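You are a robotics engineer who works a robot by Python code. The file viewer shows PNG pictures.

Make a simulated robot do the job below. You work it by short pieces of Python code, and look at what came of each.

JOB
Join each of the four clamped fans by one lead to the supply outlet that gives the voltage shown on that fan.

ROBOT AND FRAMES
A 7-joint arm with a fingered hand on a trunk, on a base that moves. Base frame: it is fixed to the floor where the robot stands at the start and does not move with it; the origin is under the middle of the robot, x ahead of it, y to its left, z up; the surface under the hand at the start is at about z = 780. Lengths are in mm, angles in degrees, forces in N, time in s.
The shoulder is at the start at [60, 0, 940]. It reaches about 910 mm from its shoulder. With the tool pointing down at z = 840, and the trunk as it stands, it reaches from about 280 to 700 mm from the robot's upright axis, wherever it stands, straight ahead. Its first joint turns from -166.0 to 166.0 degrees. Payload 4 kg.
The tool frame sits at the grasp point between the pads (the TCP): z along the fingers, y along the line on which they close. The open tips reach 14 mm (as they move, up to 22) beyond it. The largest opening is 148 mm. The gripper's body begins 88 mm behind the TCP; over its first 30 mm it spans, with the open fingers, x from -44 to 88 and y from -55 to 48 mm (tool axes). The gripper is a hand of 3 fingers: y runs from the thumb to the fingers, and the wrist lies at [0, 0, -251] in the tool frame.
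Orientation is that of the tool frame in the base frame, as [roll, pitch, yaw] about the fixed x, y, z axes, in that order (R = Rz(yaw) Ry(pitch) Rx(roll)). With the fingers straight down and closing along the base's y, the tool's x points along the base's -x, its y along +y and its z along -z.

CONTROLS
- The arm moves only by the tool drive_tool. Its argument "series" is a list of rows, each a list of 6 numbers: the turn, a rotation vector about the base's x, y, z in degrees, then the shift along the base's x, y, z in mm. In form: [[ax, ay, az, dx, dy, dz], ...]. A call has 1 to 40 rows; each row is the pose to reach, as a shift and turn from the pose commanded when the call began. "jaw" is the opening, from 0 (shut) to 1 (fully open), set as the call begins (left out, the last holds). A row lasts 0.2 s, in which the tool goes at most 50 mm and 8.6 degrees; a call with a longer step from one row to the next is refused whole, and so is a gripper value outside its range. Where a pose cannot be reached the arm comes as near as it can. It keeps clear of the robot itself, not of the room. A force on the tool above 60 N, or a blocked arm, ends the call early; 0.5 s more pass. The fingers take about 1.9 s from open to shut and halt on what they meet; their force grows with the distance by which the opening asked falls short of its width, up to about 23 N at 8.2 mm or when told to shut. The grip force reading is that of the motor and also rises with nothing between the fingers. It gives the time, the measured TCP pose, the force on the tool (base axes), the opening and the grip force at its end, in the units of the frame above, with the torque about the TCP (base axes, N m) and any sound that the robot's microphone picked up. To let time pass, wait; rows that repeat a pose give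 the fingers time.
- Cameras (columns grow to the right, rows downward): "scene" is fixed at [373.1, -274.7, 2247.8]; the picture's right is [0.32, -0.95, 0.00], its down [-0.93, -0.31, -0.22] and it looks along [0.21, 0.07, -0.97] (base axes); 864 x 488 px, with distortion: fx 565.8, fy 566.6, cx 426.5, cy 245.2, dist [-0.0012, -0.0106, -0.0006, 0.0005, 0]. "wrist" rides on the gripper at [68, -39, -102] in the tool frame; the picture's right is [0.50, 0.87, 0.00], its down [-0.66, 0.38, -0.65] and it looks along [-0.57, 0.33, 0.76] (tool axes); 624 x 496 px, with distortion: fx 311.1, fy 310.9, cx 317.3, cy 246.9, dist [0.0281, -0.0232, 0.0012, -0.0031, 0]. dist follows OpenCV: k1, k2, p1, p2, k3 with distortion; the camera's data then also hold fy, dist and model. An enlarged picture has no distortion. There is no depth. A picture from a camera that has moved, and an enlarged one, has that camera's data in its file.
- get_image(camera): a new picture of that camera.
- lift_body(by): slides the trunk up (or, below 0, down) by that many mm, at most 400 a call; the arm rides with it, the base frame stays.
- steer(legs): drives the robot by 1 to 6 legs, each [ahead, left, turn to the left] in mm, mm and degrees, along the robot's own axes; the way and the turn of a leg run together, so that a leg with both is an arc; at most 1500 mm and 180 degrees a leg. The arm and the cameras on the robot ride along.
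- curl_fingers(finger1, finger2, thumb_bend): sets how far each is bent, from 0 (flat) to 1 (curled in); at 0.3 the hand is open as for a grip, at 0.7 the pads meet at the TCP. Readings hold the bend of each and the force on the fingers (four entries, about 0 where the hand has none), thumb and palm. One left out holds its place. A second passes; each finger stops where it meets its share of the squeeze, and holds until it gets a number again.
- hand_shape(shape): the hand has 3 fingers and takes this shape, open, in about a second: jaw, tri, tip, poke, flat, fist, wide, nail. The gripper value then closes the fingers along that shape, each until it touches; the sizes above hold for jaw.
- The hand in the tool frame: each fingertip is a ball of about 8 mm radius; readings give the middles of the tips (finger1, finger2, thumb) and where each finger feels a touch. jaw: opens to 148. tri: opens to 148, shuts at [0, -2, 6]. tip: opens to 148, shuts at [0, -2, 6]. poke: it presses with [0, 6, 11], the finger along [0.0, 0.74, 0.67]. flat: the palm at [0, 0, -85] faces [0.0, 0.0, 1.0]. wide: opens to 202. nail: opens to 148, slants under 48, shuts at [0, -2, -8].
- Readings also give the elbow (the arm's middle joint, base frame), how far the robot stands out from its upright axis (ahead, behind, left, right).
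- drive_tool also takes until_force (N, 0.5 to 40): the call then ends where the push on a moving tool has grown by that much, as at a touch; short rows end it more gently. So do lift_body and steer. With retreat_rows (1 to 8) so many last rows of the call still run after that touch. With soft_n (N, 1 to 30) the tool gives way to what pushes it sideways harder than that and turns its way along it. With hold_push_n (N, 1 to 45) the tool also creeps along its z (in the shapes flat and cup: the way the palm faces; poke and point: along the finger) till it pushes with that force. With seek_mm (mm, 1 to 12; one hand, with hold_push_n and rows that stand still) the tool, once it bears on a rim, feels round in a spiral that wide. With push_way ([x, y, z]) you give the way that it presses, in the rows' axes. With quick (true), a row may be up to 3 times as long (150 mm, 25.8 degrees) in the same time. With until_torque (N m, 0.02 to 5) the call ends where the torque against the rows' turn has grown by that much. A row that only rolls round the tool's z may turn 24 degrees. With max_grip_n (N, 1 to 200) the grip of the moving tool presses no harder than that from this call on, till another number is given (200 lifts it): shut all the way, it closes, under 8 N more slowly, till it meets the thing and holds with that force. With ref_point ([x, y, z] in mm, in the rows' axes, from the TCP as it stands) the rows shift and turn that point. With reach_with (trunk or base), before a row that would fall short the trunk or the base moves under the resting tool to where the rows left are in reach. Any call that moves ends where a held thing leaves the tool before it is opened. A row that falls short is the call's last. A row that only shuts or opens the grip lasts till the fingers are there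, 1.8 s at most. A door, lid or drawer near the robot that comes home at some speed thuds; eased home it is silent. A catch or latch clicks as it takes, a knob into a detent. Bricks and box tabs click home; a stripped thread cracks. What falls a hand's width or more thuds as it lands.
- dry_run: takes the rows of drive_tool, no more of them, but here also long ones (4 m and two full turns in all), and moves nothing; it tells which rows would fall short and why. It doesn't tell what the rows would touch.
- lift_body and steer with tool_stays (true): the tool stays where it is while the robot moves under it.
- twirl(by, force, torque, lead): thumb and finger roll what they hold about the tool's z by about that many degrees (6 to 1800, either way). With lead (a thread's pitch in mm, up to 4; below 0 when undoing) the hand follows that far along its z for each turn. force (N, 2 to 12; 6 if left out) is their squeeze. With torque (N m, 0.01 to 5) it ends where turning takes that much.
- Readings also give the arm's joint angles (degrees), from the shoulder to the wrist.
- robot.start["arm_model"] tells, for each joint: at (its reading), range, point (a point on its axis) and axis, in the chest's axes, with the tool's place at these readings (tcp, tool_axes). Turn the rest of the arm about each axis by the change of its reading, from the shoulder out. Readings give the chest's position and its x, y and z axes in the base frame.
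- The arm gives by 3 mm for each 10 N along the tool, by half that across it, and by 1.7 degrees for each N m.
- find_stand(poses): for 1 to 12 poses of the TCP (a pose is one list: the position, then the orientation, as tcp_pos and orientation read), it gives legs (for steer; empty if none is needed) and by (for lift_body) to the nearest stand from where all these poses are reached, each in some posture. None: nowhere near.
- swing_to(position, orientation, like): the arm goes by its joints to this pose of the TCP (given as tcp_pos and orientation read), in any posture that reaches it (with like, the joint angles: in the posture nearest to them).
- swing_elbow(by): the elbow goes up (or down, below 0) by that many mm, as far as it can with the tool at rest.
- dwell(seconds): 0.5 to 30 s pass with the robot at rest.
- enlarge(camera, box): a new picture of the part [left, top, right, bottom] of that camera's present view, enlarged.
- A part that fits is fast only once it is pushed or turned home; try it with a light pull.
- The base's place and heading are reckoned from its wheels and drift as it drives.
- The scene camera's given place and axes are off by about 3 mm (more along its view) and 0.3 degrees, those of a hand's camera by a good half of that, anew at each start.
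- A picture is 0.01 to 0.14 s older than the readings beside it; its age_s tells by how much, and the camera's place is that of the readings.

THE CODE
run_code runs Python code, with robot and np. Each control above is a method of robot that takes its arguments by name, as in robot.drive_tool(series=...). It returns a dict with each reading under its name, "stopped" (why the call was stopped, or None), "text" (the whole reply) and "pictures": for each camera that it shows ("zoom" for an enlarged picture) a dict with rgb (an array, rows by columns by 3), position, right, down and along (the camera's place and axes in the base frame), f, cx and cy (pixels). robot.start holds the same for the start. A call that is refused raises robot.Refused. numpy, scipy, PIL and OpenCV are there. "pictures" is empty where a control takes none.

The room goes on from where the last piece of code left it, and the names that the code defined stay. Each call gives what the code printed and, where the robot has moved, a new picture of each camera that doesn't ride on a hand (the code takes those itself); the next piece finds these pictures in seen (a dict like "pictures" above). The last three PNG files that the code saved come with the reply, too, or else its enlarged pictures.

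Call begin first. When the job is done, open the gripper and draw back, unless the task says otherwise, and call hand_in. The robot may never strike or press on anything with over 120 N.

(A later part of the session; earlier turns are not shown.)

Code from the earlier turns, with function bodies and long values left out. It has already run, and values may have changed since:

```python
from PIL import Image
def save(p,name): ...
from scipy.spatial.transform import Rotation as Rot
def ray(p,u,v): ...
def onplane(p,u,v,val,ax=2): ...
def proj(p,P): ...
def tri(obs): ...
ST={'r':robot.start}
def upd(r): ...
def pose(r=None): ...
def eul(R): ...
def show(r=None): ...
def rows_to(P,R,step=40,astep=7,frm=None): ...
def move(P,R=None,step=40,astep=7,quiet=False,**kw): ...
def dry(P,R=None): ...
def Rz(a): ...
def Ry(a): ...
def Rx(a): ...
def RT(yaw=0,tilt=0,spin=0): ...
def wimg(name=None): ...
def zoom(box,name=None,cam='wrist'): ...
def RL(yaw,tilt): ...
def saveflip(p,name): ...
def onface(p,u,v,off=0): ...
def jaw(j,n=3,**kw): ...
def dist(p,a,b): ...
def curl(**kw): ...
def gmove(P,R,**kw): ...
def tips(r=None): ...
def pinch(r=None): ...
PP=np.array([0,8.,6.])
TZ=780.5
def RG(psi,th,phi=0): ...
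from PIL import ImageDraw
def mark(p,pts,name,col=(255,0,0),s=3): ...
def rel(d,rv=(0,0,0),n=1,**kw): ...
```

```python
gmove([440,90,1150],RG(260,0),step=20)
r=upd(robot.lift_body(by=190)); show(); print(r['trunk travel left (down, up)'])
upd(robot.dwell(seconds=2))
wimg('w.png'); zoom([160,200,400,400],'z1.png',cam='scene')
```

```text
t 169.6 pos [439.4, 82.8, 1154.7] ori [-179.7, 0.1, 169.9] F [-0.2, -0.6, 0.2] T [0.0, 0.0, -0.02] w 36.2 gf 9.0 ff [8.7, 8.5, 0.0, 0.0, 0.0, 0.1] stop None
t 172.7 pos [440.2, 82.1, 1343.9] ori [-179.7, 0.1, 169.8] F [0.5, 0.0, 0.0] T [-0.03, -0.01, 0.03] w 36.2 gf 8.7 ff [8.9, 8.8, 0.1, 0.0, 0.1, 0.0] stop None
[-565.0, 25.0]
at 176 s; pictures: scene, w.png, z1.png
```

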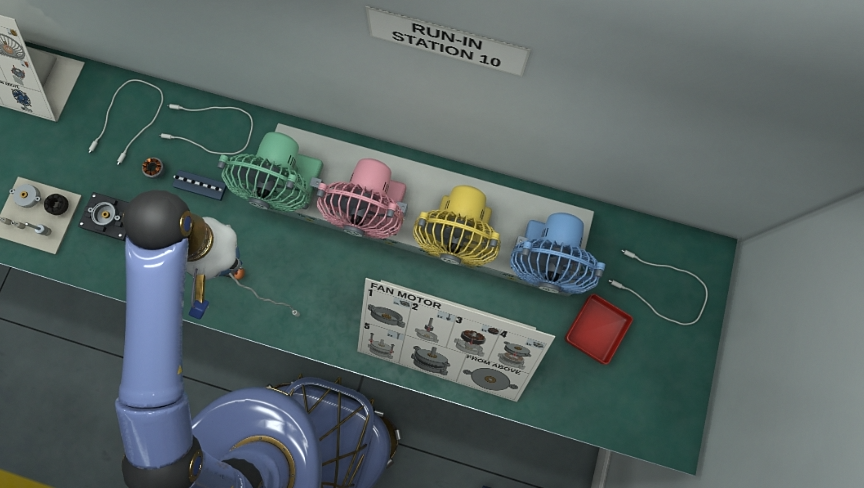

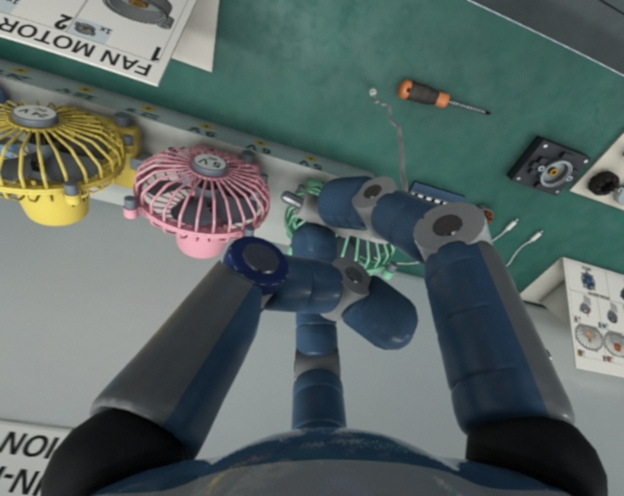

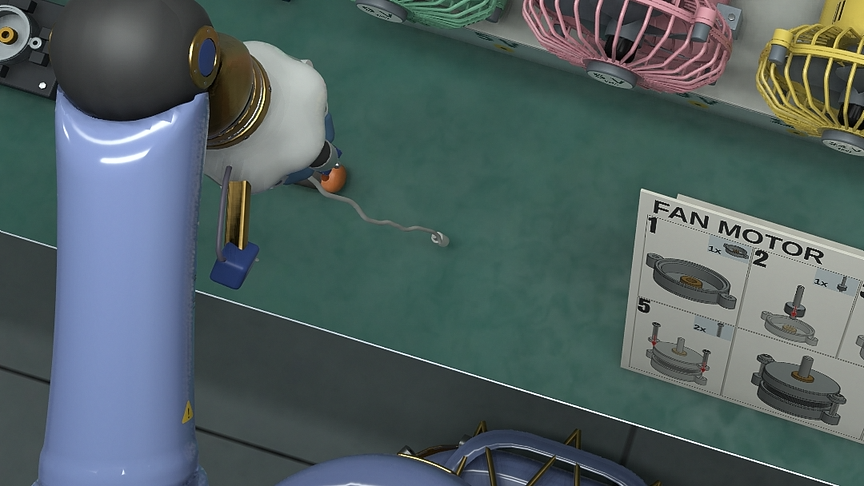

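```python
BY=1.36; RB=Rz(BY); OB=np.array([651.5,140.7,0])   # bench frame: origin at 5V outlet's foot
HUBS=np.array([[611.7,204.1,1018],[617.2,-22,1019],[622.6,-247,1019],[627.8,-472.5,1019]])
SIGN={'c':np.array([377.,-301.5,TZ]),'yaw':1.2}   # middle of the front foot edge
def sbox(Q,lo,hi):
    d=np.maximum(np.array(lo)-Q,Q-np.array(hi)); return np.linalg.norm(np.maximum(d,0),axis=1)+np.minimum(d.max(1),0)
def sdf(P):
    P=np.atleast_2d(P); out={}
    Q=(P-OB)@RB
    out['table']=sbox(Q,[-338,-1120,740],[290,900,TZ])
    out['supply']=sbox(Q,[0,-705,TZ],[215,158,849])
    out['wall']=np.minimum(288-Q[:,0],Q[:,1]+1098)
    f=[];g=[]
    for h in HUBS:
        q=(P-h)@RB; r=np.hypot(q[:,1],q[:,2])
        # cage: dome, convex hull of rings
        d=np.max([-q[:,0],(-(q[:,0]-0)+(r-28)*0.22)/np.hypot(1,.22),(-(q[:,0]-16)+(r-88)*1.0)/np.sqrt(2),r-120,q[:,0]-180],axis=0)
        f.append(d)
        g.append(sbox(q,[48,-75,-171],[200,75,-125]))
    out['cage']=np.min(f,0); out['fanbase']=np.min(g,0)
    if SIGN:
        q=(P-SIGN['c'])@Rz(SIGN['yaw'])
        u=q[:,0]*0.5+q[:,2]*0.866; n=q[:,0]*0.866-q[:,2]*0.5
        bd=sbox(np.c_[u,q[:,1],n],[0,-212,-2],[303,212,6])
        wd=np.maximum(sbox(q,[0,-175,0],[180,175,230]),-n)
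        out['sign']=np.min([bd,wd,sbox(q,[0,-212,0],[191,212,4])],0)
    return out
def handspheres():
    S=[]
    def seg(a,b,ra,rb,n,name):
        for t in np.linspace(0,1,n): S.append((*(np.array(a)*(1-t)+np.array(b)*t),ra*(1-t)+rb*t,name))
    for s in (1,-1):
        u=np.array([0.866*s,0.5,0]); Z=np.array([0,0,1.])
        seg(u*27-11*Z,u*50-40*Z,9.5,11,4,'fing'); seg(u*50-40*Z,u*38-90*Z,11,14,5,'prox')
    seg([0,-24,-38],[0,-38,-90],11,14,5,'thumb'); seg([0,-24,-38],[0,8,-25],11,10,3,'thumb'); seg([0,8,-25],[0,28,-40],10,8.5,3,'thumb')
    for a in range(0,360,30):
        c=np.array([np.cos(np.radians(a)),np.sin(np.radians(a)),0])
        seg(c*36+[0,0,-102],c*36+[0,0,-130],14,14,2,'body')
    seg([0,0,-160],[0,0,-251],45,55,5,'wrist')
    seg([72,-41,-108],[40,-23,-135],22,12,3,'cam')
    return np.array([s[:4] for s in S],float),[s[4] for s in S]
HS,HN=handspheres()
def clear(P,R,top=3,extra=None):
    C=HS[:,:3]@R.T+P; res=[]
    for k,v in sdf(C).items():
        d=v-HS[:,3]; i=int(np.argmin(d)); res.append((round(float(d[i])),k,HN[i]))
    return sorted(res)[:top]
def gclear(P,R,**k): return clear(np.array(P,float)-R@PP,R,**k)
for P,R in [([510,20,790],RG(345,0)),([510,20,900],RG(345,0)),([638,140,812],RG(1.4,55)),([659,-49,873],RG(1.4,55)),([659,-49,873],RG(1.4,55,-45)),([659,-49,873],RG(1.4,55,-90)),([659,-49,873],RG(1.4,55,90)),([644,-79,812],RG(1.4,55,-45))]:
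    print(P,R[:,2],gclear(P,R,top=4))
pw=wimg(); pz=zoom([160,200,400,400],cam='scene')
print(tri([(pz,440,240),(pw,373,92)]))
```

```text
[510, 20, 790] [ 0.  0. -1.] [(17, 'table', 'fing'), (39, 'sign', 'cam'), (46, 'cage', 'wrist'), (93, 'supply', 'thumb')]
[510, 20, 900] [ 0.  0. -1.] [(10, 'sign', 'cam'), (49, 'cage', 'thumb'), (122, 'fanbase', 'thumb'), (127, 'table', 'fing')]
[638, 140, 812] [ 0.8  0.  -0.6] [(21, 'supply', 'fing'), (27, 'table', 'fing'), (30, 'fanbase', 'thumb'), (47, 'cage', 'thumb')]
[659, -49, 873] [ 0.8  0.  -0.6] [(-16, 'sign', 'wrist'), (-10, 'cage', 'thumb'), (14, 'fanbase', 'fing'), (23, 'supply', 'fing')]
[659, -49, 873] [ 0.8 -0.4 -0.4] [(-1, 'cage', 'thumb'), (8, 'supply', 'fing'), (14, 'fanbase', 'fing'), (60, 'table', 'fing')]
[659, -49, 873] [ 0.8 -0.6 -0. ] [(5, 'supply', 'fing'), (11, 'cage', 'fing'), (14, 'fanbase', 'thumb'), (38, 'table', 'wrist')]
[659, -49, 873] [ 0.8  0.6 -0. ] [(-107, 'sign', 'wrist'), (-1, 'table', 'cam'), (5, 'supply', 'fing'), (12, 'cage', 'fing')]
[644, -79, 812] [ 0.8 -0.4 -0.4] [(-1, 'table', 'fing'), (19, 'supply', 'thumb'), (29, 'fanbase', 'thumb'), (30, 'cage', 'cam')]
(array([442.7, 135.2, 947.2]), [42.6, 42.6])
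at 179 s; pictures: 182_zoom.png
```

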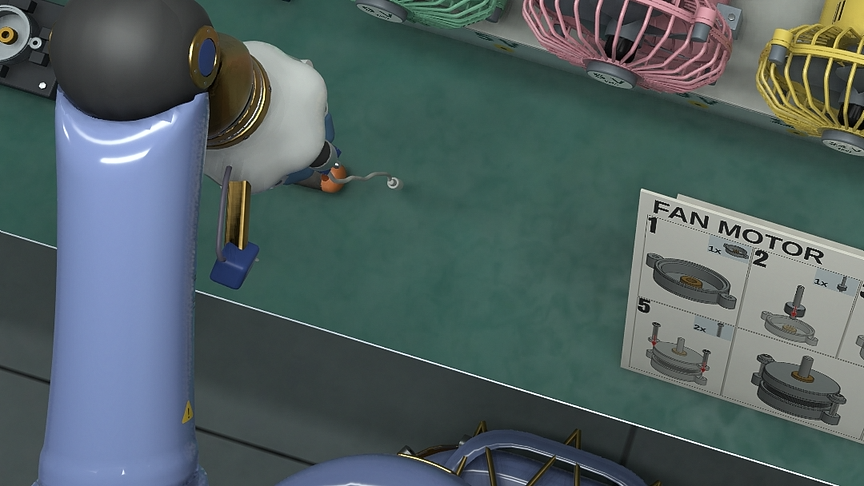

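```python
gmove([470,120,1310],RG(225,0),step=6,astep=3)
upd(robot.dwell(seconds=3))
pw=wimg('w.png'); pz=zoom([160,200,400,400],'z1.png',cam='scene')
```

```text
t 185.3 pos [463.6, 114.7, 1315.0] ori [180.0, 0.1, 135.4] F [-0.6, 0.2, -0.9] T [-0.01, -0.02, 0.03] w 36.4 gf 9.4 ff [9.4, 9.5, 0.0, 0.0, 0.1, 0.0] stop None
at 190 s; pictures: scene, w.png, z1.png
```

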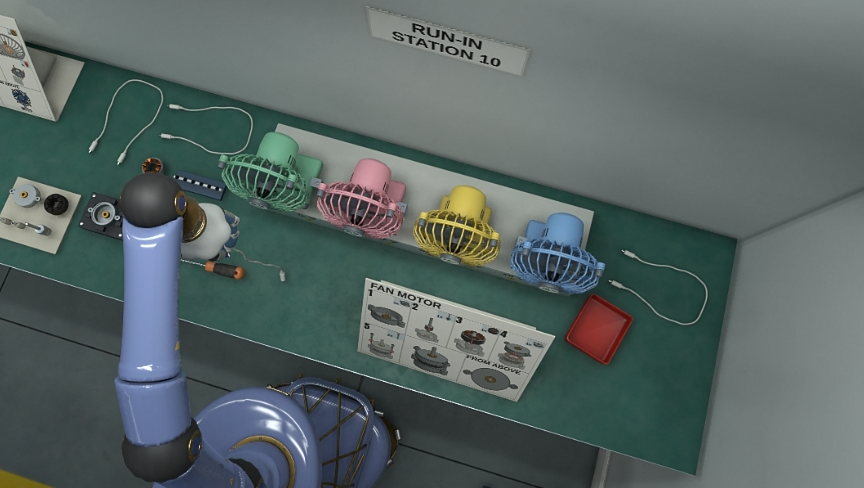

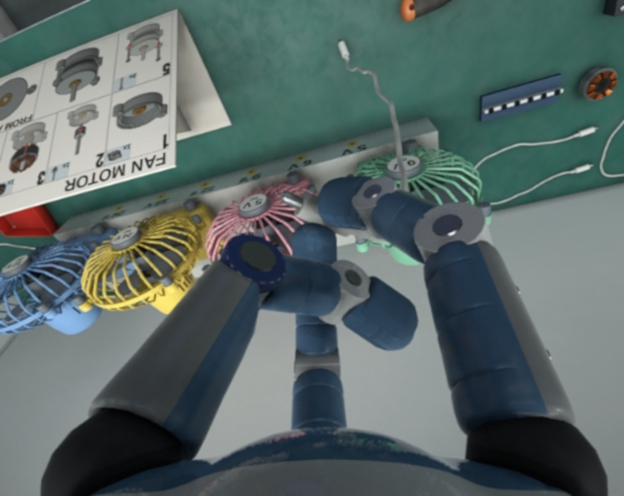

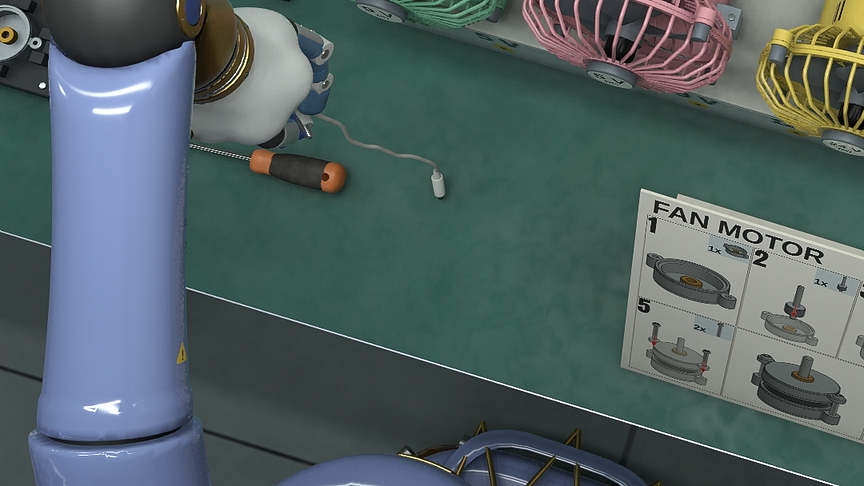

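```python
def gpath(pts,step=12,astep=4,**kw):
    # pts: list of (pinch position, R); runs as few calls as possible
    poses=[]; cur=pose()
    for P,R in pts:
        T=np.array(P,float)-R@PP
        for row in rows_to(T,R,step,astep,frm=cur):
            poses.append((cur[0]+row[3:],Rot.from_rotvec(row[:3],degrees=True).as_matrix()@cur[1]))
        cur=(T,R)
    while poses:
        p0,R0=pose(); part=poses[:40]; poses=poses[40:]
        rows=[list(map(float,np.r_[Rot.from_matrix(R@R0.T).as_rotvec(degrees=True),T-p0])) for T,R in part]
        r=upd(robot.drive_tool(series=rows,**kw))
        err=np.linalg.norm(pose()[0]-part[-1][0])
        if r['stopped'] or err>8:
            print('ENDED EARLY',err,r['text'][-400:]); break
    show(r); print(r['joint angles']); return r
gpath([([480,130,1324],RG(220,0)),([540,195,1324],RG(205,0))],step=6)
upd(robot.dwell(seconds=1.5))
zoom([160,200,400,400],'z1.png',cam='scene')
gpath([([490,185,1300],RG(200,0)),([430,170,1230],RG(200,0))],step=8)
zoom([160,200,400,400],'z2.png',cam='scene')
```

```text
ENDED EARLY 42.95129932789919  as the arm can: row 13 (row 13: joint 6 at its end (1 is at the shoulder); short by 8.0 mm and 1.0 degrees)
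joints allow a turn about the tool's z of: [190.0, -160.0]
trunk travel left (down, up): [-565.0, 25.0]
robot x, y, heading: [-0.5, -0.8, 0.0]
stands out: [556.0, 285.0, 322.0, 261.0]
chest position: [-0.1, -1.2, 1129.5]
chest axes: [[1.0, 0.0, 0.0], [0.0, 1.0, -0.0002], [0.0, 0.0002, 1.0]]
t 192.5 pos [503.8, 159.9, 1330.8] ori [179.4, 0.0, 121.8] F [0.1, -0.1, -1.0] T [0.01, 0.0, 0.02] w 36.3 gf 10.1 ff [9.5, 9.6, 0.0, 0.1, 0.0, 0.1] stop None
[-20.4, 29.1, -1.5, 34.4, 1.0, 115.9, -12.3]
t 199.0 pos [421.9, 166.8, 1236.2] ori [179.7, 0.2, 110.0] F [-0.4, -0.3, -0.6] T [-0.03, 0.02, 0.01] w 36.7 gf 9.9 ff [9.4, 9.4, 0.0, 0.0, 0.1, 0.2] stop None
[-26.6, 6.3, -1.9, 85.4, 0.0, 88.1, 4.6]
at 199 s; pictures: scene, z1.png, z2.png
```

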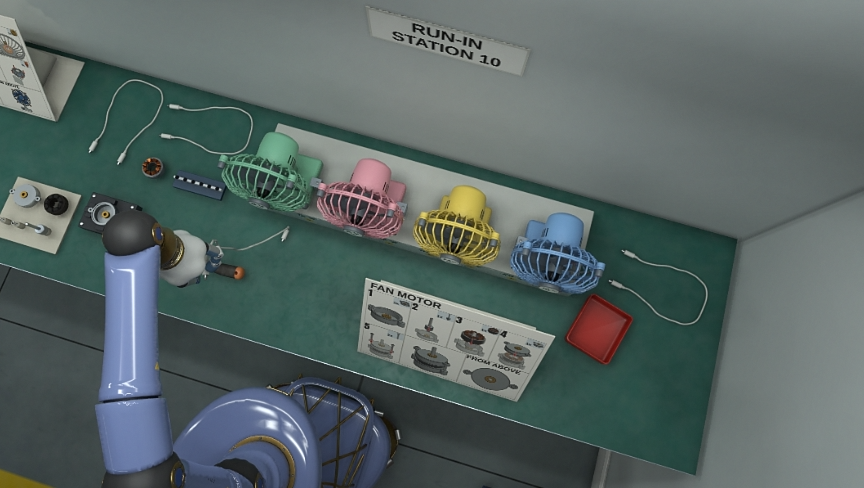

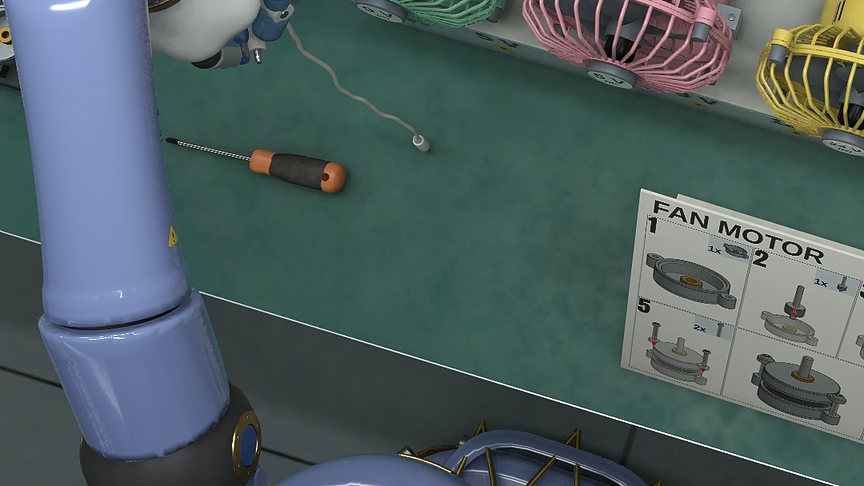

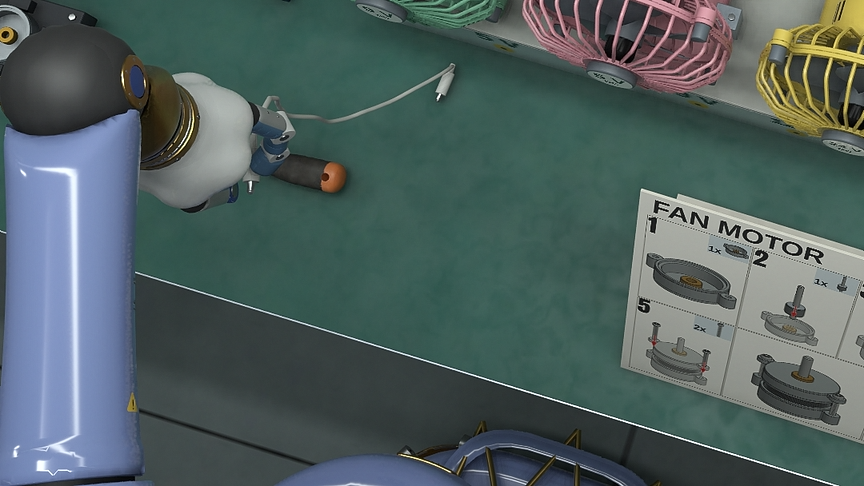

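```python
gpath([([400,165,1270],RG(200,0)),([350,160,1275],RG(200,0))],step=8)
zoom([160,200,400,400],'z1.png',cam='scene'); wimg('w.png')
```

```text
t 202.4 pos [343.9, 158.0, 1280.8] ori [180.0, -0.3, 110.1] F [-0.1, -0.6, -0.5] T [0.02, 0.02, 0.01] w 36.7 gf 9.3 ff [9.3, 9.2, 0.1, 0.0, 0.1, 0.0] stop None
[-28.3, -5.3, 0.6, 90.4, 0.4, 94.9, 8.8]
at 204 s; pictures: scene, z1.png, w.png
```

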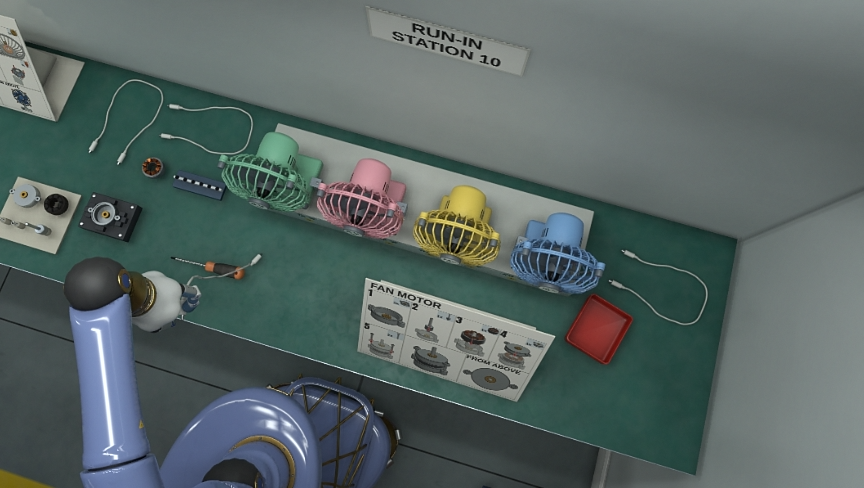

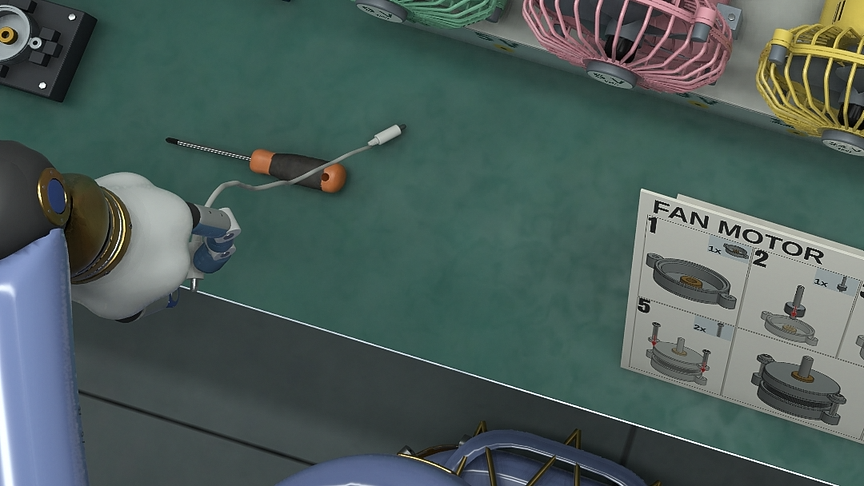

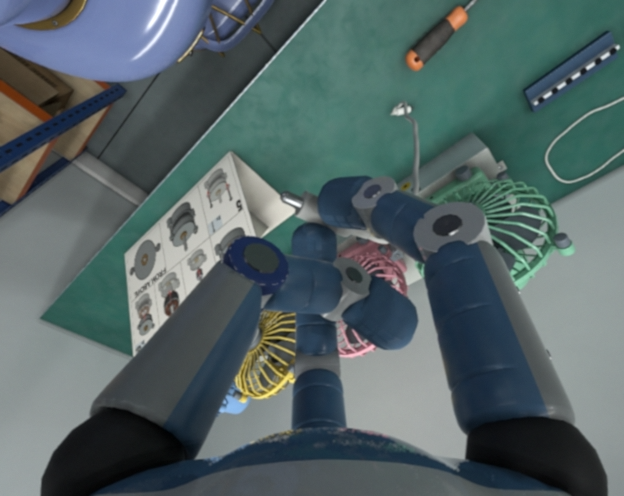

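```python
gpath([([345,110,1220],RG(215,0)),([350,80,1150],RG(235,0))],step=8)
r=upd(robot.lift_body(by=-60))
zoom([160,200,400,400],'z1.png',cam='scene')
gpath([([400,50,1000],RG(290,0))],step=8)
zoom([160,200,400,400],'z2.png',cam='scene'); wimg('w.png')
```

```text
t 210.7 pos [343.9, 72.7, 1154.0] ori [179.9, 0.0, 144.9] F [0.1, 0.1, -0.1] T [0.04, 0.01, 0.02] w 36.7 gf 8.9 ff [9.1, 9.1, 0.1, 0.0, 0.0, 0.1] stop None
[-30.6, -11.2, -14.0, 118.2, -2.7, 72.6, -37.1]
t 215.6 pos [401.3, 42.8, 1005.6] ori [-179.8, -0.1, -160.0] F [-0.4, -1.1, 0.1] T [-0.02, -0.02, -0.03] w 36.4 gf 9.3 ff [9.0, 9.2, 0.0, 0.1, 0.1, 0.1] stop None
[-28.1, 3.4, -21.6, 120.4, 1.2, 56.5, -104.1]
at 216 s; pictures: scene, z1.png, z2.png, w.png
```

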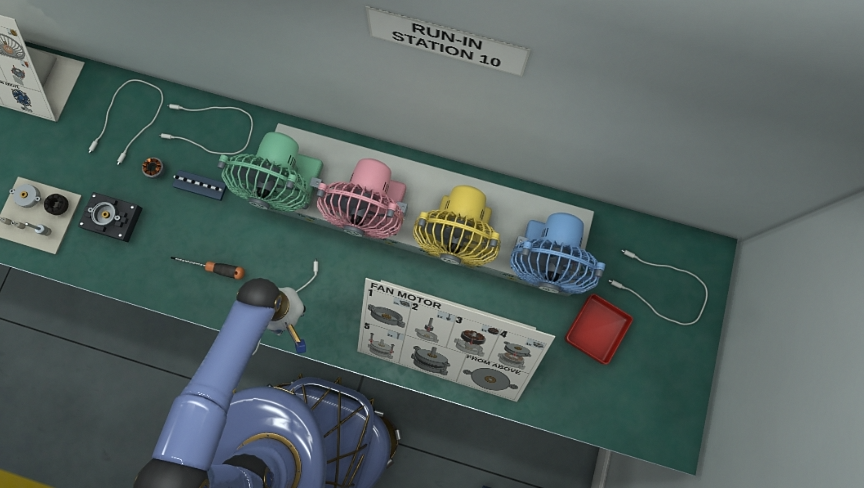

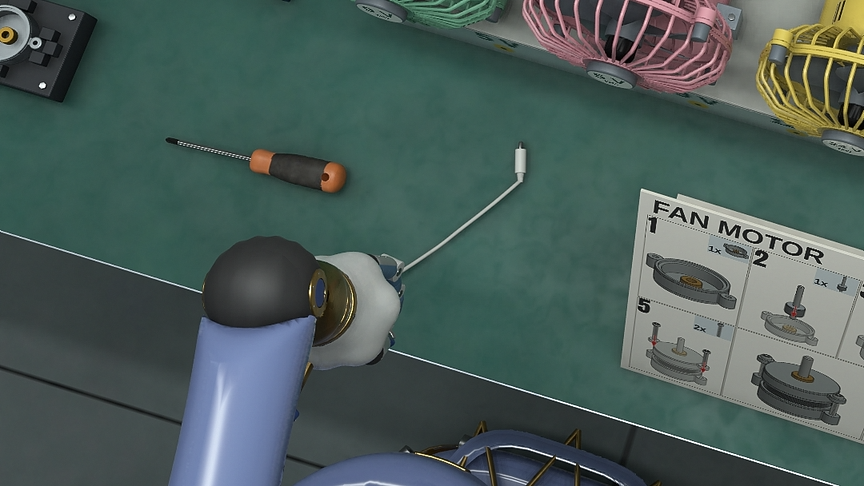

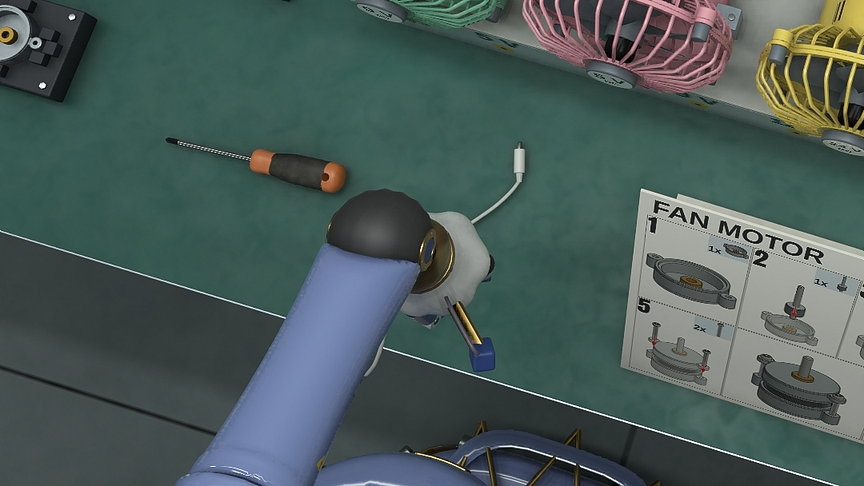

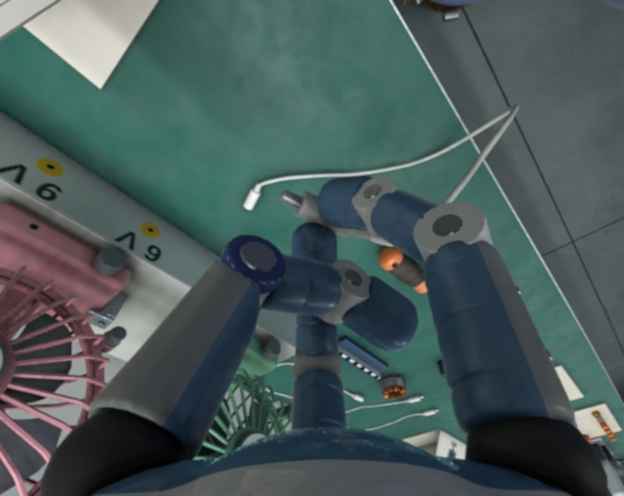

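```python
gpath([([480,130,930],RG(325,0)),([535,175,850],RG(345,0))],step=10)
print(gclear([535,175,850],RG(345,0)))
zoom([160,200,400,400],'z2.png',cam='scene'); wimg('w.png')
```

```text
t 221.2 pos [541.3, 172.1, 855.2] ori [-179.9, 0.0, -105.1] F [-0.5, 0.5, 0.2] T [-0.02, -0.02, -0.02] w 36.7 gf 8.7 ff [8.9, 8.9, 0.1, 0.0, 0.0, 0.0] stop None
[-24.0, 41.5, -6.2, 91.3, 5.6, 47.4, -149.4]
[(22, 'cage', 'body'), (77, 'table', 'fing'), (79, 'fanbase', 'thumb')]
at 221 s; pictures: scene, z2.png, w.png
```

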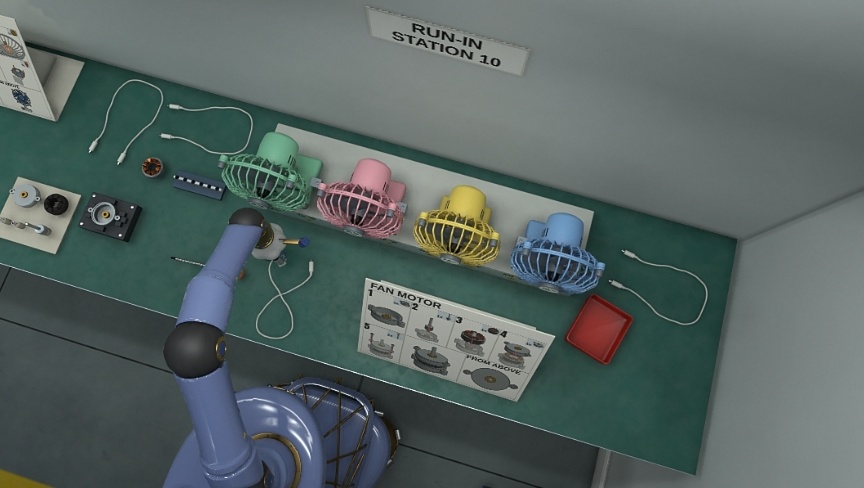

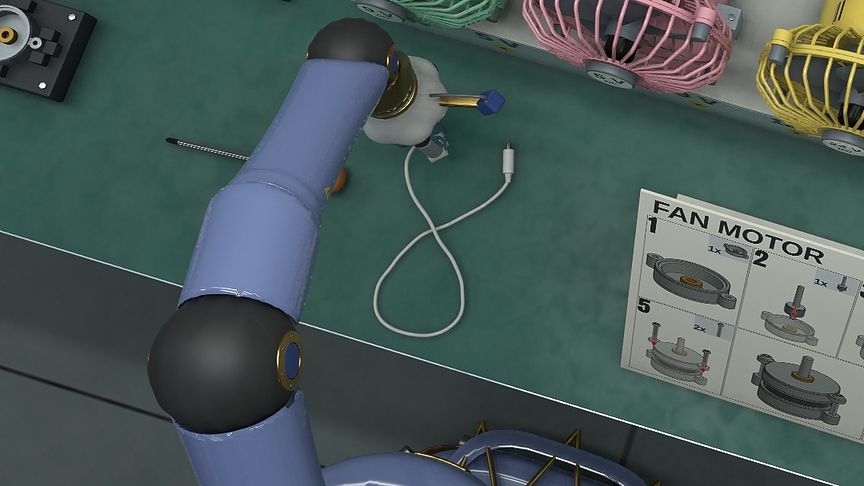

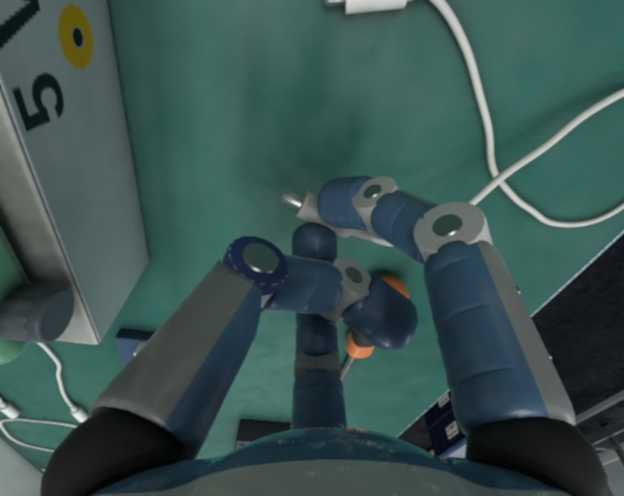

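```python
gpath([([530,170,800],RG(345,0))],step=10)
r=rel([0,0,-14],n=7,until_force=2); show()
r=curl(finger1=0.6,finger2=0.6); print(r['fingertips'])
rel([-10,0,50],n=3); upd(robot.dwell(seconds=1))
wimg('w.png'); zoom([160,200,400,400],'z2.png',cam='scene')
```

```text
t 222.5 pos [540.9, 170.0, 806.3] ori [-179.9, 0.0, -105.1] F [0.8, -0.1, -0.3] T [0.02, -0.03, 0.01] w 36.4 gf 9.1 ff [8.8, 8.8, 0.0, 0.1, 0.0, 0.0] stop None
[-23.9, 46.4, -6.4, 92.7, 7.0, 41.2, -150.7]
t 224.3 pos [539.1, 167.1, 798.2] ori [-179.8, 0.1, -105.1] F [-0.3, 0.3, 1.2] T [0.0, -0.02, 0.0] w 36.5 gf 10.2 ff [9.2, 9.3, 0.0, 0.0, 0.1, 0.1] stop stopped in row 6: the force on the tool changed by as much as was asked; the commanded pose now lies on the row's line, as far along as the tool got
[[23.1, 13.5, 6.1], [-23.2, 13.6, 4.4], [-0.9, 27.9, -38.8]]
at 227 s; pictures: scene, w.png, z2.png
```

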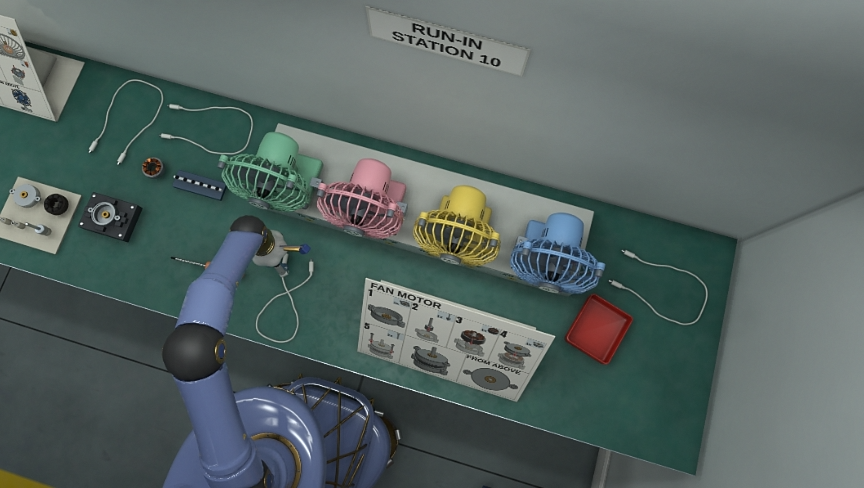

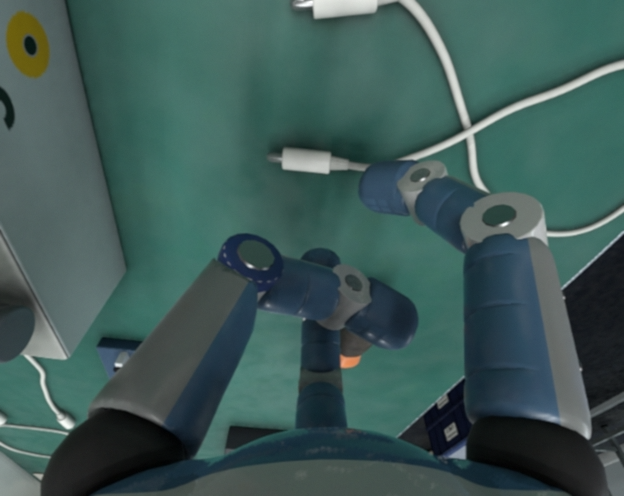

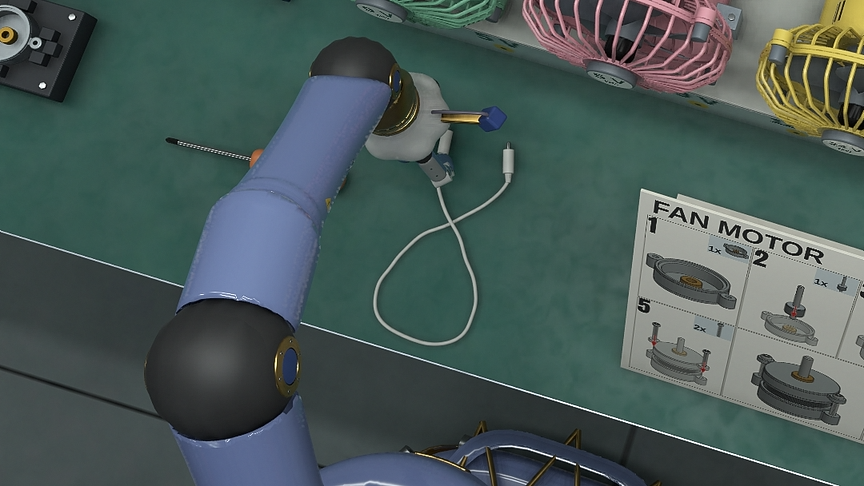

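```python
AM=robot.start['arm_model']
AX=np.array(AM['axis']);PT=np.array(AM['point']);Q0=np.array(AM['at']);RNG=np.array(AM['range'])
R00=np.array(AM['tool_axes']).T
def fk(q,chest=None):
    R=np.eye(3);t=np.zeros(3);pts=[];axs=[]
    for i in range(7):
        pts.append(R@PT[i]+t);axs.append(R@AX[i])
        Ri=Rot.from_rotvec(AX[i]/np.linalg.norm(AX[i])*np.radians(q[i]-Q0[i])).as_matrix()
        t=R@(PT[i]-Ri@PT[i])+t;R=R@Ri
    c=np.array(ST['r']['chest position'] if chest is None else chest,float)
    return R@np.array(AM['tcp'])+t+c,R@R00,np.array(pts)+c,np.array(axs)
def ik(P,R,q0,chest=None,it=80):
    q=np.array(q0,float)
    for k in range(it):
        p,Rr,pts,axs=fk(q,chest)
        e=np.r_[P-p,Rot.from_matrix(R@Rr.T).as_rotvec()*300]
        if np.linalg.norm(e)<0.05: break
        J=np.vstack([np.cross(axs,p-pts).T,axs.T*300])
        dq=J.T@np.linalg.solve(J@J.T+np.eye(6)*100,e)
        dq*=min(1,0.2/np.abs(dq).max())
        q=np.clip(q+np.degrees(dq),RNG[:,0],RNG[:,1])
    return q,np.linalg.norm(e)
q=ST['r']['joint angles']; print(fk(q)[0],ST['r']['tcp_pos'],eul(fk(q)[1]),ST['r']['orientation'],ST['r']['chest position'])
pw=wimg(); zA=zoom([250,110,400,220],'z.png')
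def sim(seq,q=None,chest=None):
    q=np.array(ST['r']['joint angles'] if q is None else q,float); cur=fk(q,chest)[:2]
    for P,R in seq:
        T=np.array(P,float)-R@PP; worst=0; cl=(999,)
        for row in rows_to(T,R,15,4,frm=cur):
            Ti,Ri=cur[0]+row[3:],Rot.from_rotvec(row[:3],degrees=True).as_matrix()@cur[1]
            q,e=ik(Ti,Ri,q,chest); worst=max(worst,e); cl=min(cl,clear(Ti,Ri)[0])
        print(np.array(P),'q',q,'err %.1f'%worst,'elbow',fk(q,chest)[2][3],'minclear',cl); cur=(T,R)
    return q
sim([([520,160,840],RG(5,55)),([533,160,790],RG(5,55)),([638,140,812],RG(1.4,55))])
R=RG(5,55); dry(np.array([520,160,840])-R@PP,R)
```

```text
[529.7 167.7 846.9] [530.2, 168.5, 847.0] [-179.9    0.1 -105.1] [-179.9, 0.2, -105.1] [0.3, 0.1, 1070.2]
[520 160 840] q [ -69.    48.9  -42.4  138.6    7.9  -42.7 -142.3] err 0.0 elbow [ 180.2  244.5 1271.6] minclear (46, 'cage', 'body')
[533 160 790] q [ -64.9   58.7  -37.9  133.4   10.   -46.9 -139.5] err 0.0 elbow [ 208.9  264.6 1220.6] minclear (5, 'table', 'fing')
[638 140 812] q [ -53.6   58.2  -39.9  116.5    1.5  -33.7 -138.7] err 0.0 elbow [ 257.6  228.3 1223.9] minclear (8, 'table', 'fing')
every row is in reach
fingertips at the last pose, as now bent (base frame): [[518.0, 136.0, 837.0], [513.0, 182.0, 837.0], [470.0, 155.0, 850.0]]
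at 227 s; pictures: scene, z.png
```

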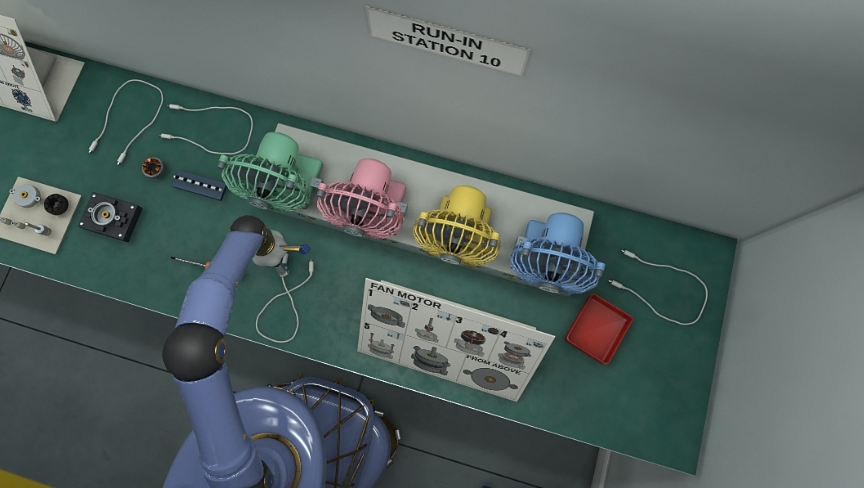

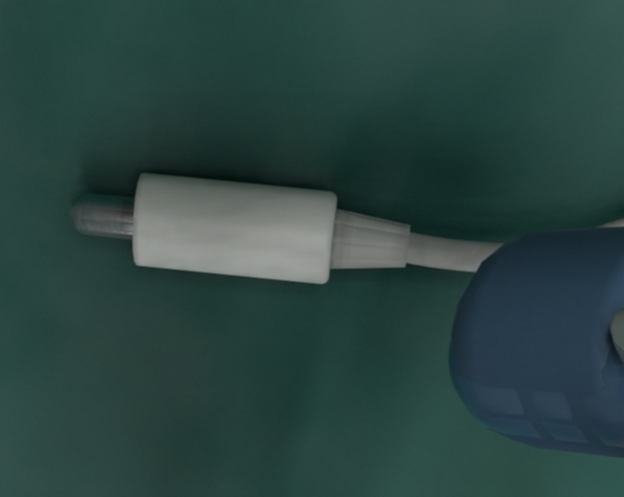

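```python
PZ=TZ+6
def plug_on_table(p,f1,f2,b1,b2):
    F=(onplane(p,*f1,PZ)+onplane(p,*f2,PZ))/2; B=(onplane(p,*b1,PZ)+onplane(p,*b2,PZ))/2
    d=F-B; psi=np.degrees(np.arctan2(d[1],d[0])); print('mid',(F+B)/2,'psi %.1f len %.1f'%(psi,np.linalg.norm(d)))
    return (F+B)/2,psi
def plugpts(M,u):
    u=np.array(u,float)/np.linalg.norm(u); a=np.cross(u,[0.01,0.02,1]); a/=np.linalg.norm(a); b=np.cross(u,a)
    t=np.linspace(0,2*np.pi,33); ring=np.outer(np.cos(t),a)+np.outer(np.sin(t),b)
    return [M+u*s+ring*r for s,r in [(-23,2.5),(-12.7,6),(12.7,6),(12.7,2.6),(20.5,2.6),(22.3,0.6)]]
def overlay(p,curves,name,pts=None):
    im=Image.fromarray(p['rgb']); dr=ImageDraw.Draw(im)
    for c in curves: dr.line([tuple(x) for x in proj(p,c)],fill=(255,60,60))
    if pts is not None:
        for u,v in proj(p,pts): dr.line([u-4,v,u+4,v],fill=(0,255,255)); dr.line([u,v-4,u,v+4],fill=(0,255,255))
    im.save(name)
def uv(psi): return np.array([np.cos(np.radians(psi)),np.sin(np.radians(psi)),0])
M,psi=plug_on_table(zA,(141,173),(136,265),(335,192),(327,284))
gpath([(M+[-10,0,60],RG(psi,30)),(M+[-10,0,40],RG(psi,55))],step=15)
pw=wimg('w.png'); z=zoom([230,110,430,270]); overlay(z,plugpts(M,uv(psi)),'z.png',tips())
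```

```text
mid [535.7 170.2 786.5] psi 8.8 len 26.0
t 231.3 pos [523.0, 168.0, 836.7] ori [-125.3, -0.4, -80.9] F [0.9, 0.2, 0.8] T [-0.02, -0.01, 0.0] w 37.2 gf 0.0 ff [0.0, 0.1, 0.1, 0.1, 0.1, 0.1] stop None
[-62.6, 48.7, -36.7, 137.2, 6.3, -46.3, -147.3]
at 231 s; pictures: scene, w.png, z.png
```

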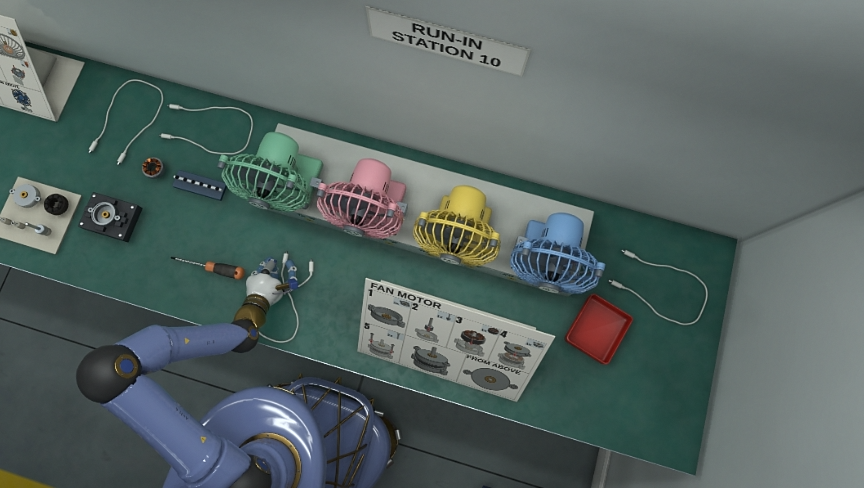

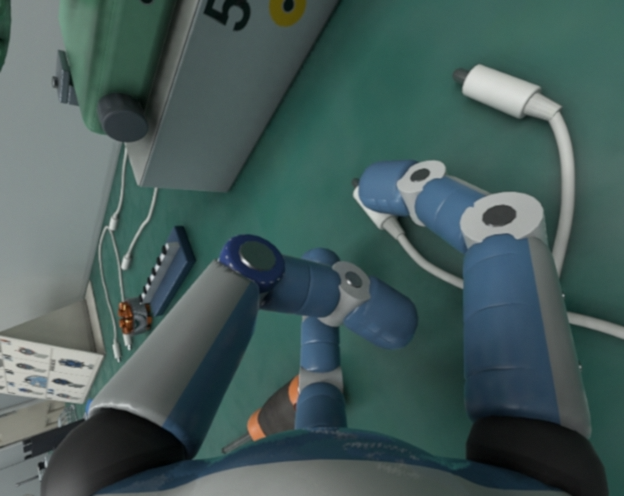

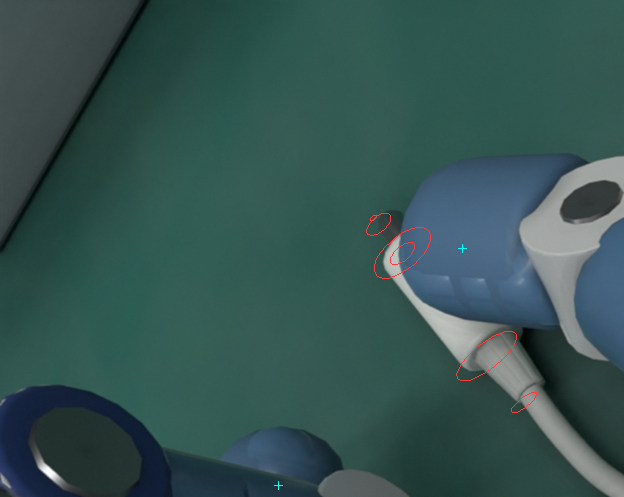

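```python
def touchdown(f=2,d=8,n=8):
    r=rel([0,0,-d],n=n,until_force=f); return r
def brief(r=None):
    r=r or ST['r']; print(r['tcp_pos'],'F',r['wrist_force'],'tips',r['fingertips'][:2],'ff',r['finger forces'][:3],'touch',r.get('touch'),'tipz',tips(r)[:2,2],'STOP' if r['stopped'] else '')
M2=M+[0.3,-1.2,0]
R=RG(psi,55)
curl(finger1=0.62,finger2=0.62)
gmove(M2-4*uv(psi)+[0,0,14],R); gmove(M2-4*uv(psi)+[0,0,12],R,quiet=True)
touchdown(d=12); brief()
zoom([230,130,430,290],'z1.png')
for b in [0.65,0.67]:
    curl(finger1=b,finger2=b); brief(); touchdown(d=6,n=6); brief()
zoom([230,130,430,290],'z2.png')
```

```text
t 232.8 pos [533.1, 170.3, 810.9] ori [-124.8, 0.3, -81.0] F [-0.4, -0.1, 1.5] T [-0.03, -0.03, 0.01] w 36.4 gf 0.0 ff [0.0, 0.0, 0.1, 0.0, 0.0, 0.0] stop None
[531.3, 167.9, 802.0] F [-0.2, 1.1, 4.7] tips [[19.6, 12.6, 6.5], [-19.7, 12.4, 6.6]] ff [2.6, 2.4, 0.0] touch [[22.6, 19.1, 11.2], [-22.7, 18.8, 12.8], None] tipz [787.9 788.1] STOP
[532.4, 167.4, 800.0] F [0.4, 0.2, 0.1] tips [[14.7, 7.5, 6.3], [-14.3, 7.4, 5.4]] ff [0.0, 0.0, 0.1] touch None tipz [790.2 790.9] 
[533.3, 167.3, 799.1] F [-0.6, -0.3, 1.0] tips [[15.7, 9.4, 5.9], [-13.9, 8.3, 6.0]] ff [1.2, 0.0, 0.0] touch [[18.0, 16.1, 11.6], None, None] tipz [788.  788.9] STOP
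[533.3, 167.3, 799.1] F [-0.7, -0.3, 0.7] tips [[15.7, 9.4, 5.9], [-8.4, 5.1, 5.2]] ff [3.4, 1.9, 0.0] touch [[12.2, 10.9, 8.1], [-1.7, 7.7, 6.4], None] tipz [787.9 792. ] 
[531.9, 167.1, 799.1] F [-0.4, 1.7, 4.0] tips [[14.9, 6.7, 5.8], [-9.2, 7.7, 6.6]] ff [1.7, 4.1, 0.0] touch [[10.6, 11.3, 8.8], [-3.6, 9.9, 8.3], None] tipz [790.2 789.1] STOP
at 241 s; pictures: scene, z1.png, z2.png
```

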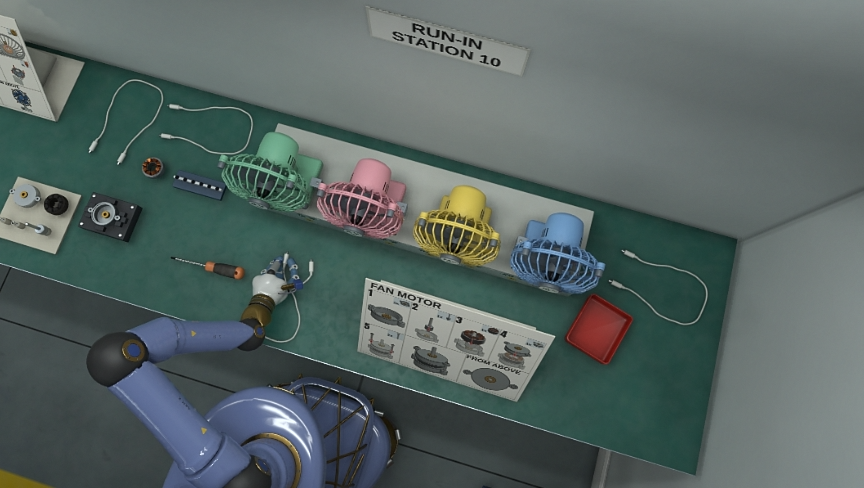

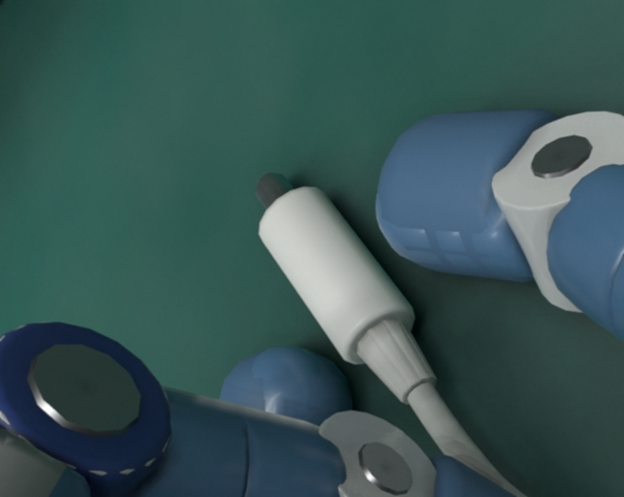

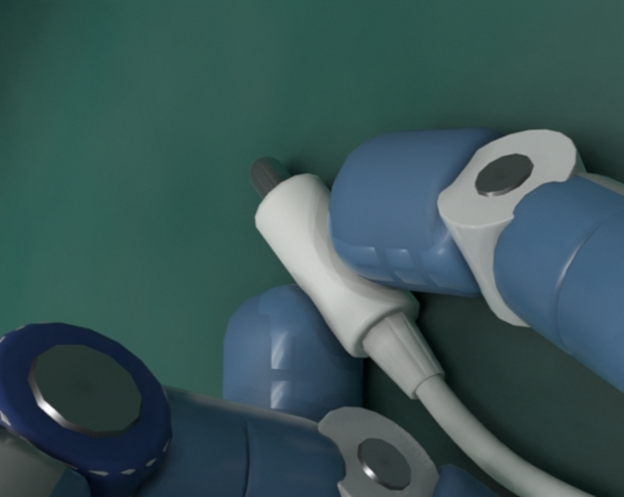

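```python
rel([0,0,1.5]); curl(finger1=0.64,finger2=0.64); brief()
rel([0.3,-2,1.0]); curl(finger1=0.655,finger2=0.655); brief()
touchdown(f=1.5,d=6,n=8); brief()
rel([0,0,0.7]); brief()
curl(finger1=0.672,finger2=0.672); brief()
zoom([230,130,430,290],'z1.png')
```

```text
[532.1, 165.5, 802.1] F [1.2, -2.9, 7.6] tips [[15.2, 11.9, 3.7], [-18.0, 10.0, 5.7]] ff [7.7, 0.0, 0.0] touch [[18.0, 19.2, 10.0], None, None] tipz [790.2 790.6] 
[531.5, 165.3, 801.9] F [-0.6, 0.5, -0.7] tips [[15.0, 8.6, 5.6], [-14.7, 9.4, 5.9]] ff [0.1, 0.0, 0.0] touch None tipz [791.6 790.9] 
[531.8, 166.5, 799.6] F [1.0, 0.2, -0.3] tips [[15.4, 9.2, 4.7], [-14.5, 7.8, 7.0]] ff [0.6, 0.4, 0.1] touch [[18.2, 14.3, 10.0], [-17.8, 16.4, 11.0], None] tipz [789.3 789.3] STOP
[531.7, 165.1, 799.3] F [-1.2, -0.1, 2.2] tips [[15.2, 8.5, 6.5], [-13.5, 8.6, 5.7]] ff [0.8, 0.9, 0.1] touch [[17.1, 15.4, 10.8], [-17.0, 16.0, 10.8], None] tipz [788.5 789.1] 
[532.0, 165.1, 799.7] F [0.2, -0.4, 0.0] tips [[13.4, 9.3, 6.2], [-8.7, 6.2, 4.4]] ff [1.9, 2.2, 0.0] touch [[8.3, 10.7, 5.7], [-3.6, 9.0, 8.3], None] tipz [788.5 792.1]
at 249 s; pictures: scene, z1.png
```

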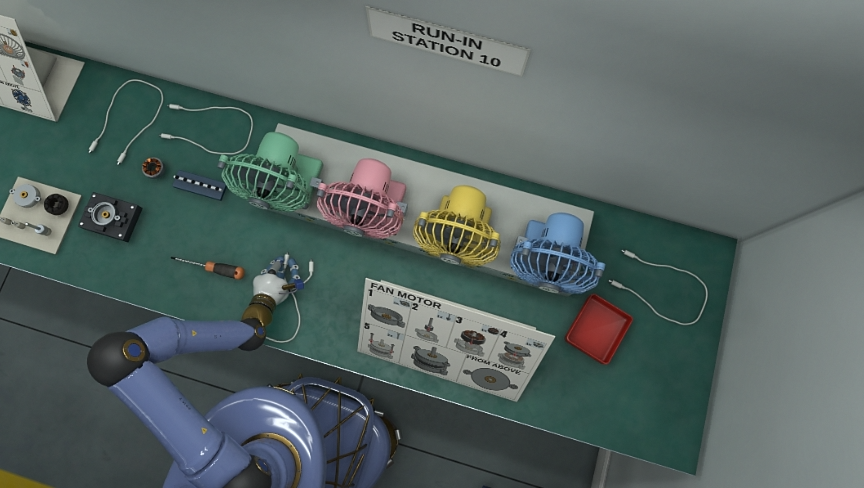

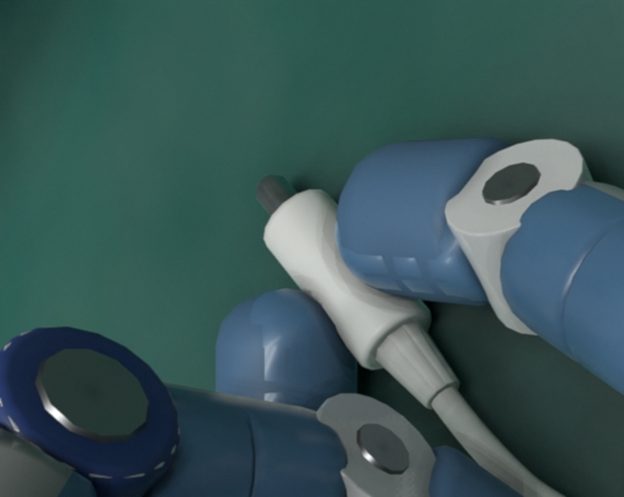

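```python
curl(finger1=0.75,finger2=0.75); brief()
curl(finger1=0.75,finger2=0.75); brief()
zoom([230,130,430,290],'z1.png')
rel([0,0,25],n=5); brief()
zH=zoom([260,150,400,260],'z2.png')
```

```text
[531.9, 165.0, 799.4] F [0.3, 0.1, -0.9] tips [[7.9, 2.0, 3.0], [-1.9, -2.0, 0.1]] ff [0.0, 0.0, 0.0] touch None tipz [796. 801.] 
[531.9, 165.0, 799.5] F [0.5, -0.3, 0.0] tips [[7.0, 2.9, 2.7], [-3.2, -1.8, 0.1]] ff [0.1, 0.0, 0.0] touch None tipz [795.6 800.9] 
[532.0, 166.5, 824.9] F [-0.2, 0.3, 0.7] tips [[7.0, 2.9, 2.7], [-3.2, -1.8, 0.1]] ff [0.0, 0.0, 0.0] touch None tipz [821.  826.3]
at 253 s; pictures: scene, z1.png, z2.png
```

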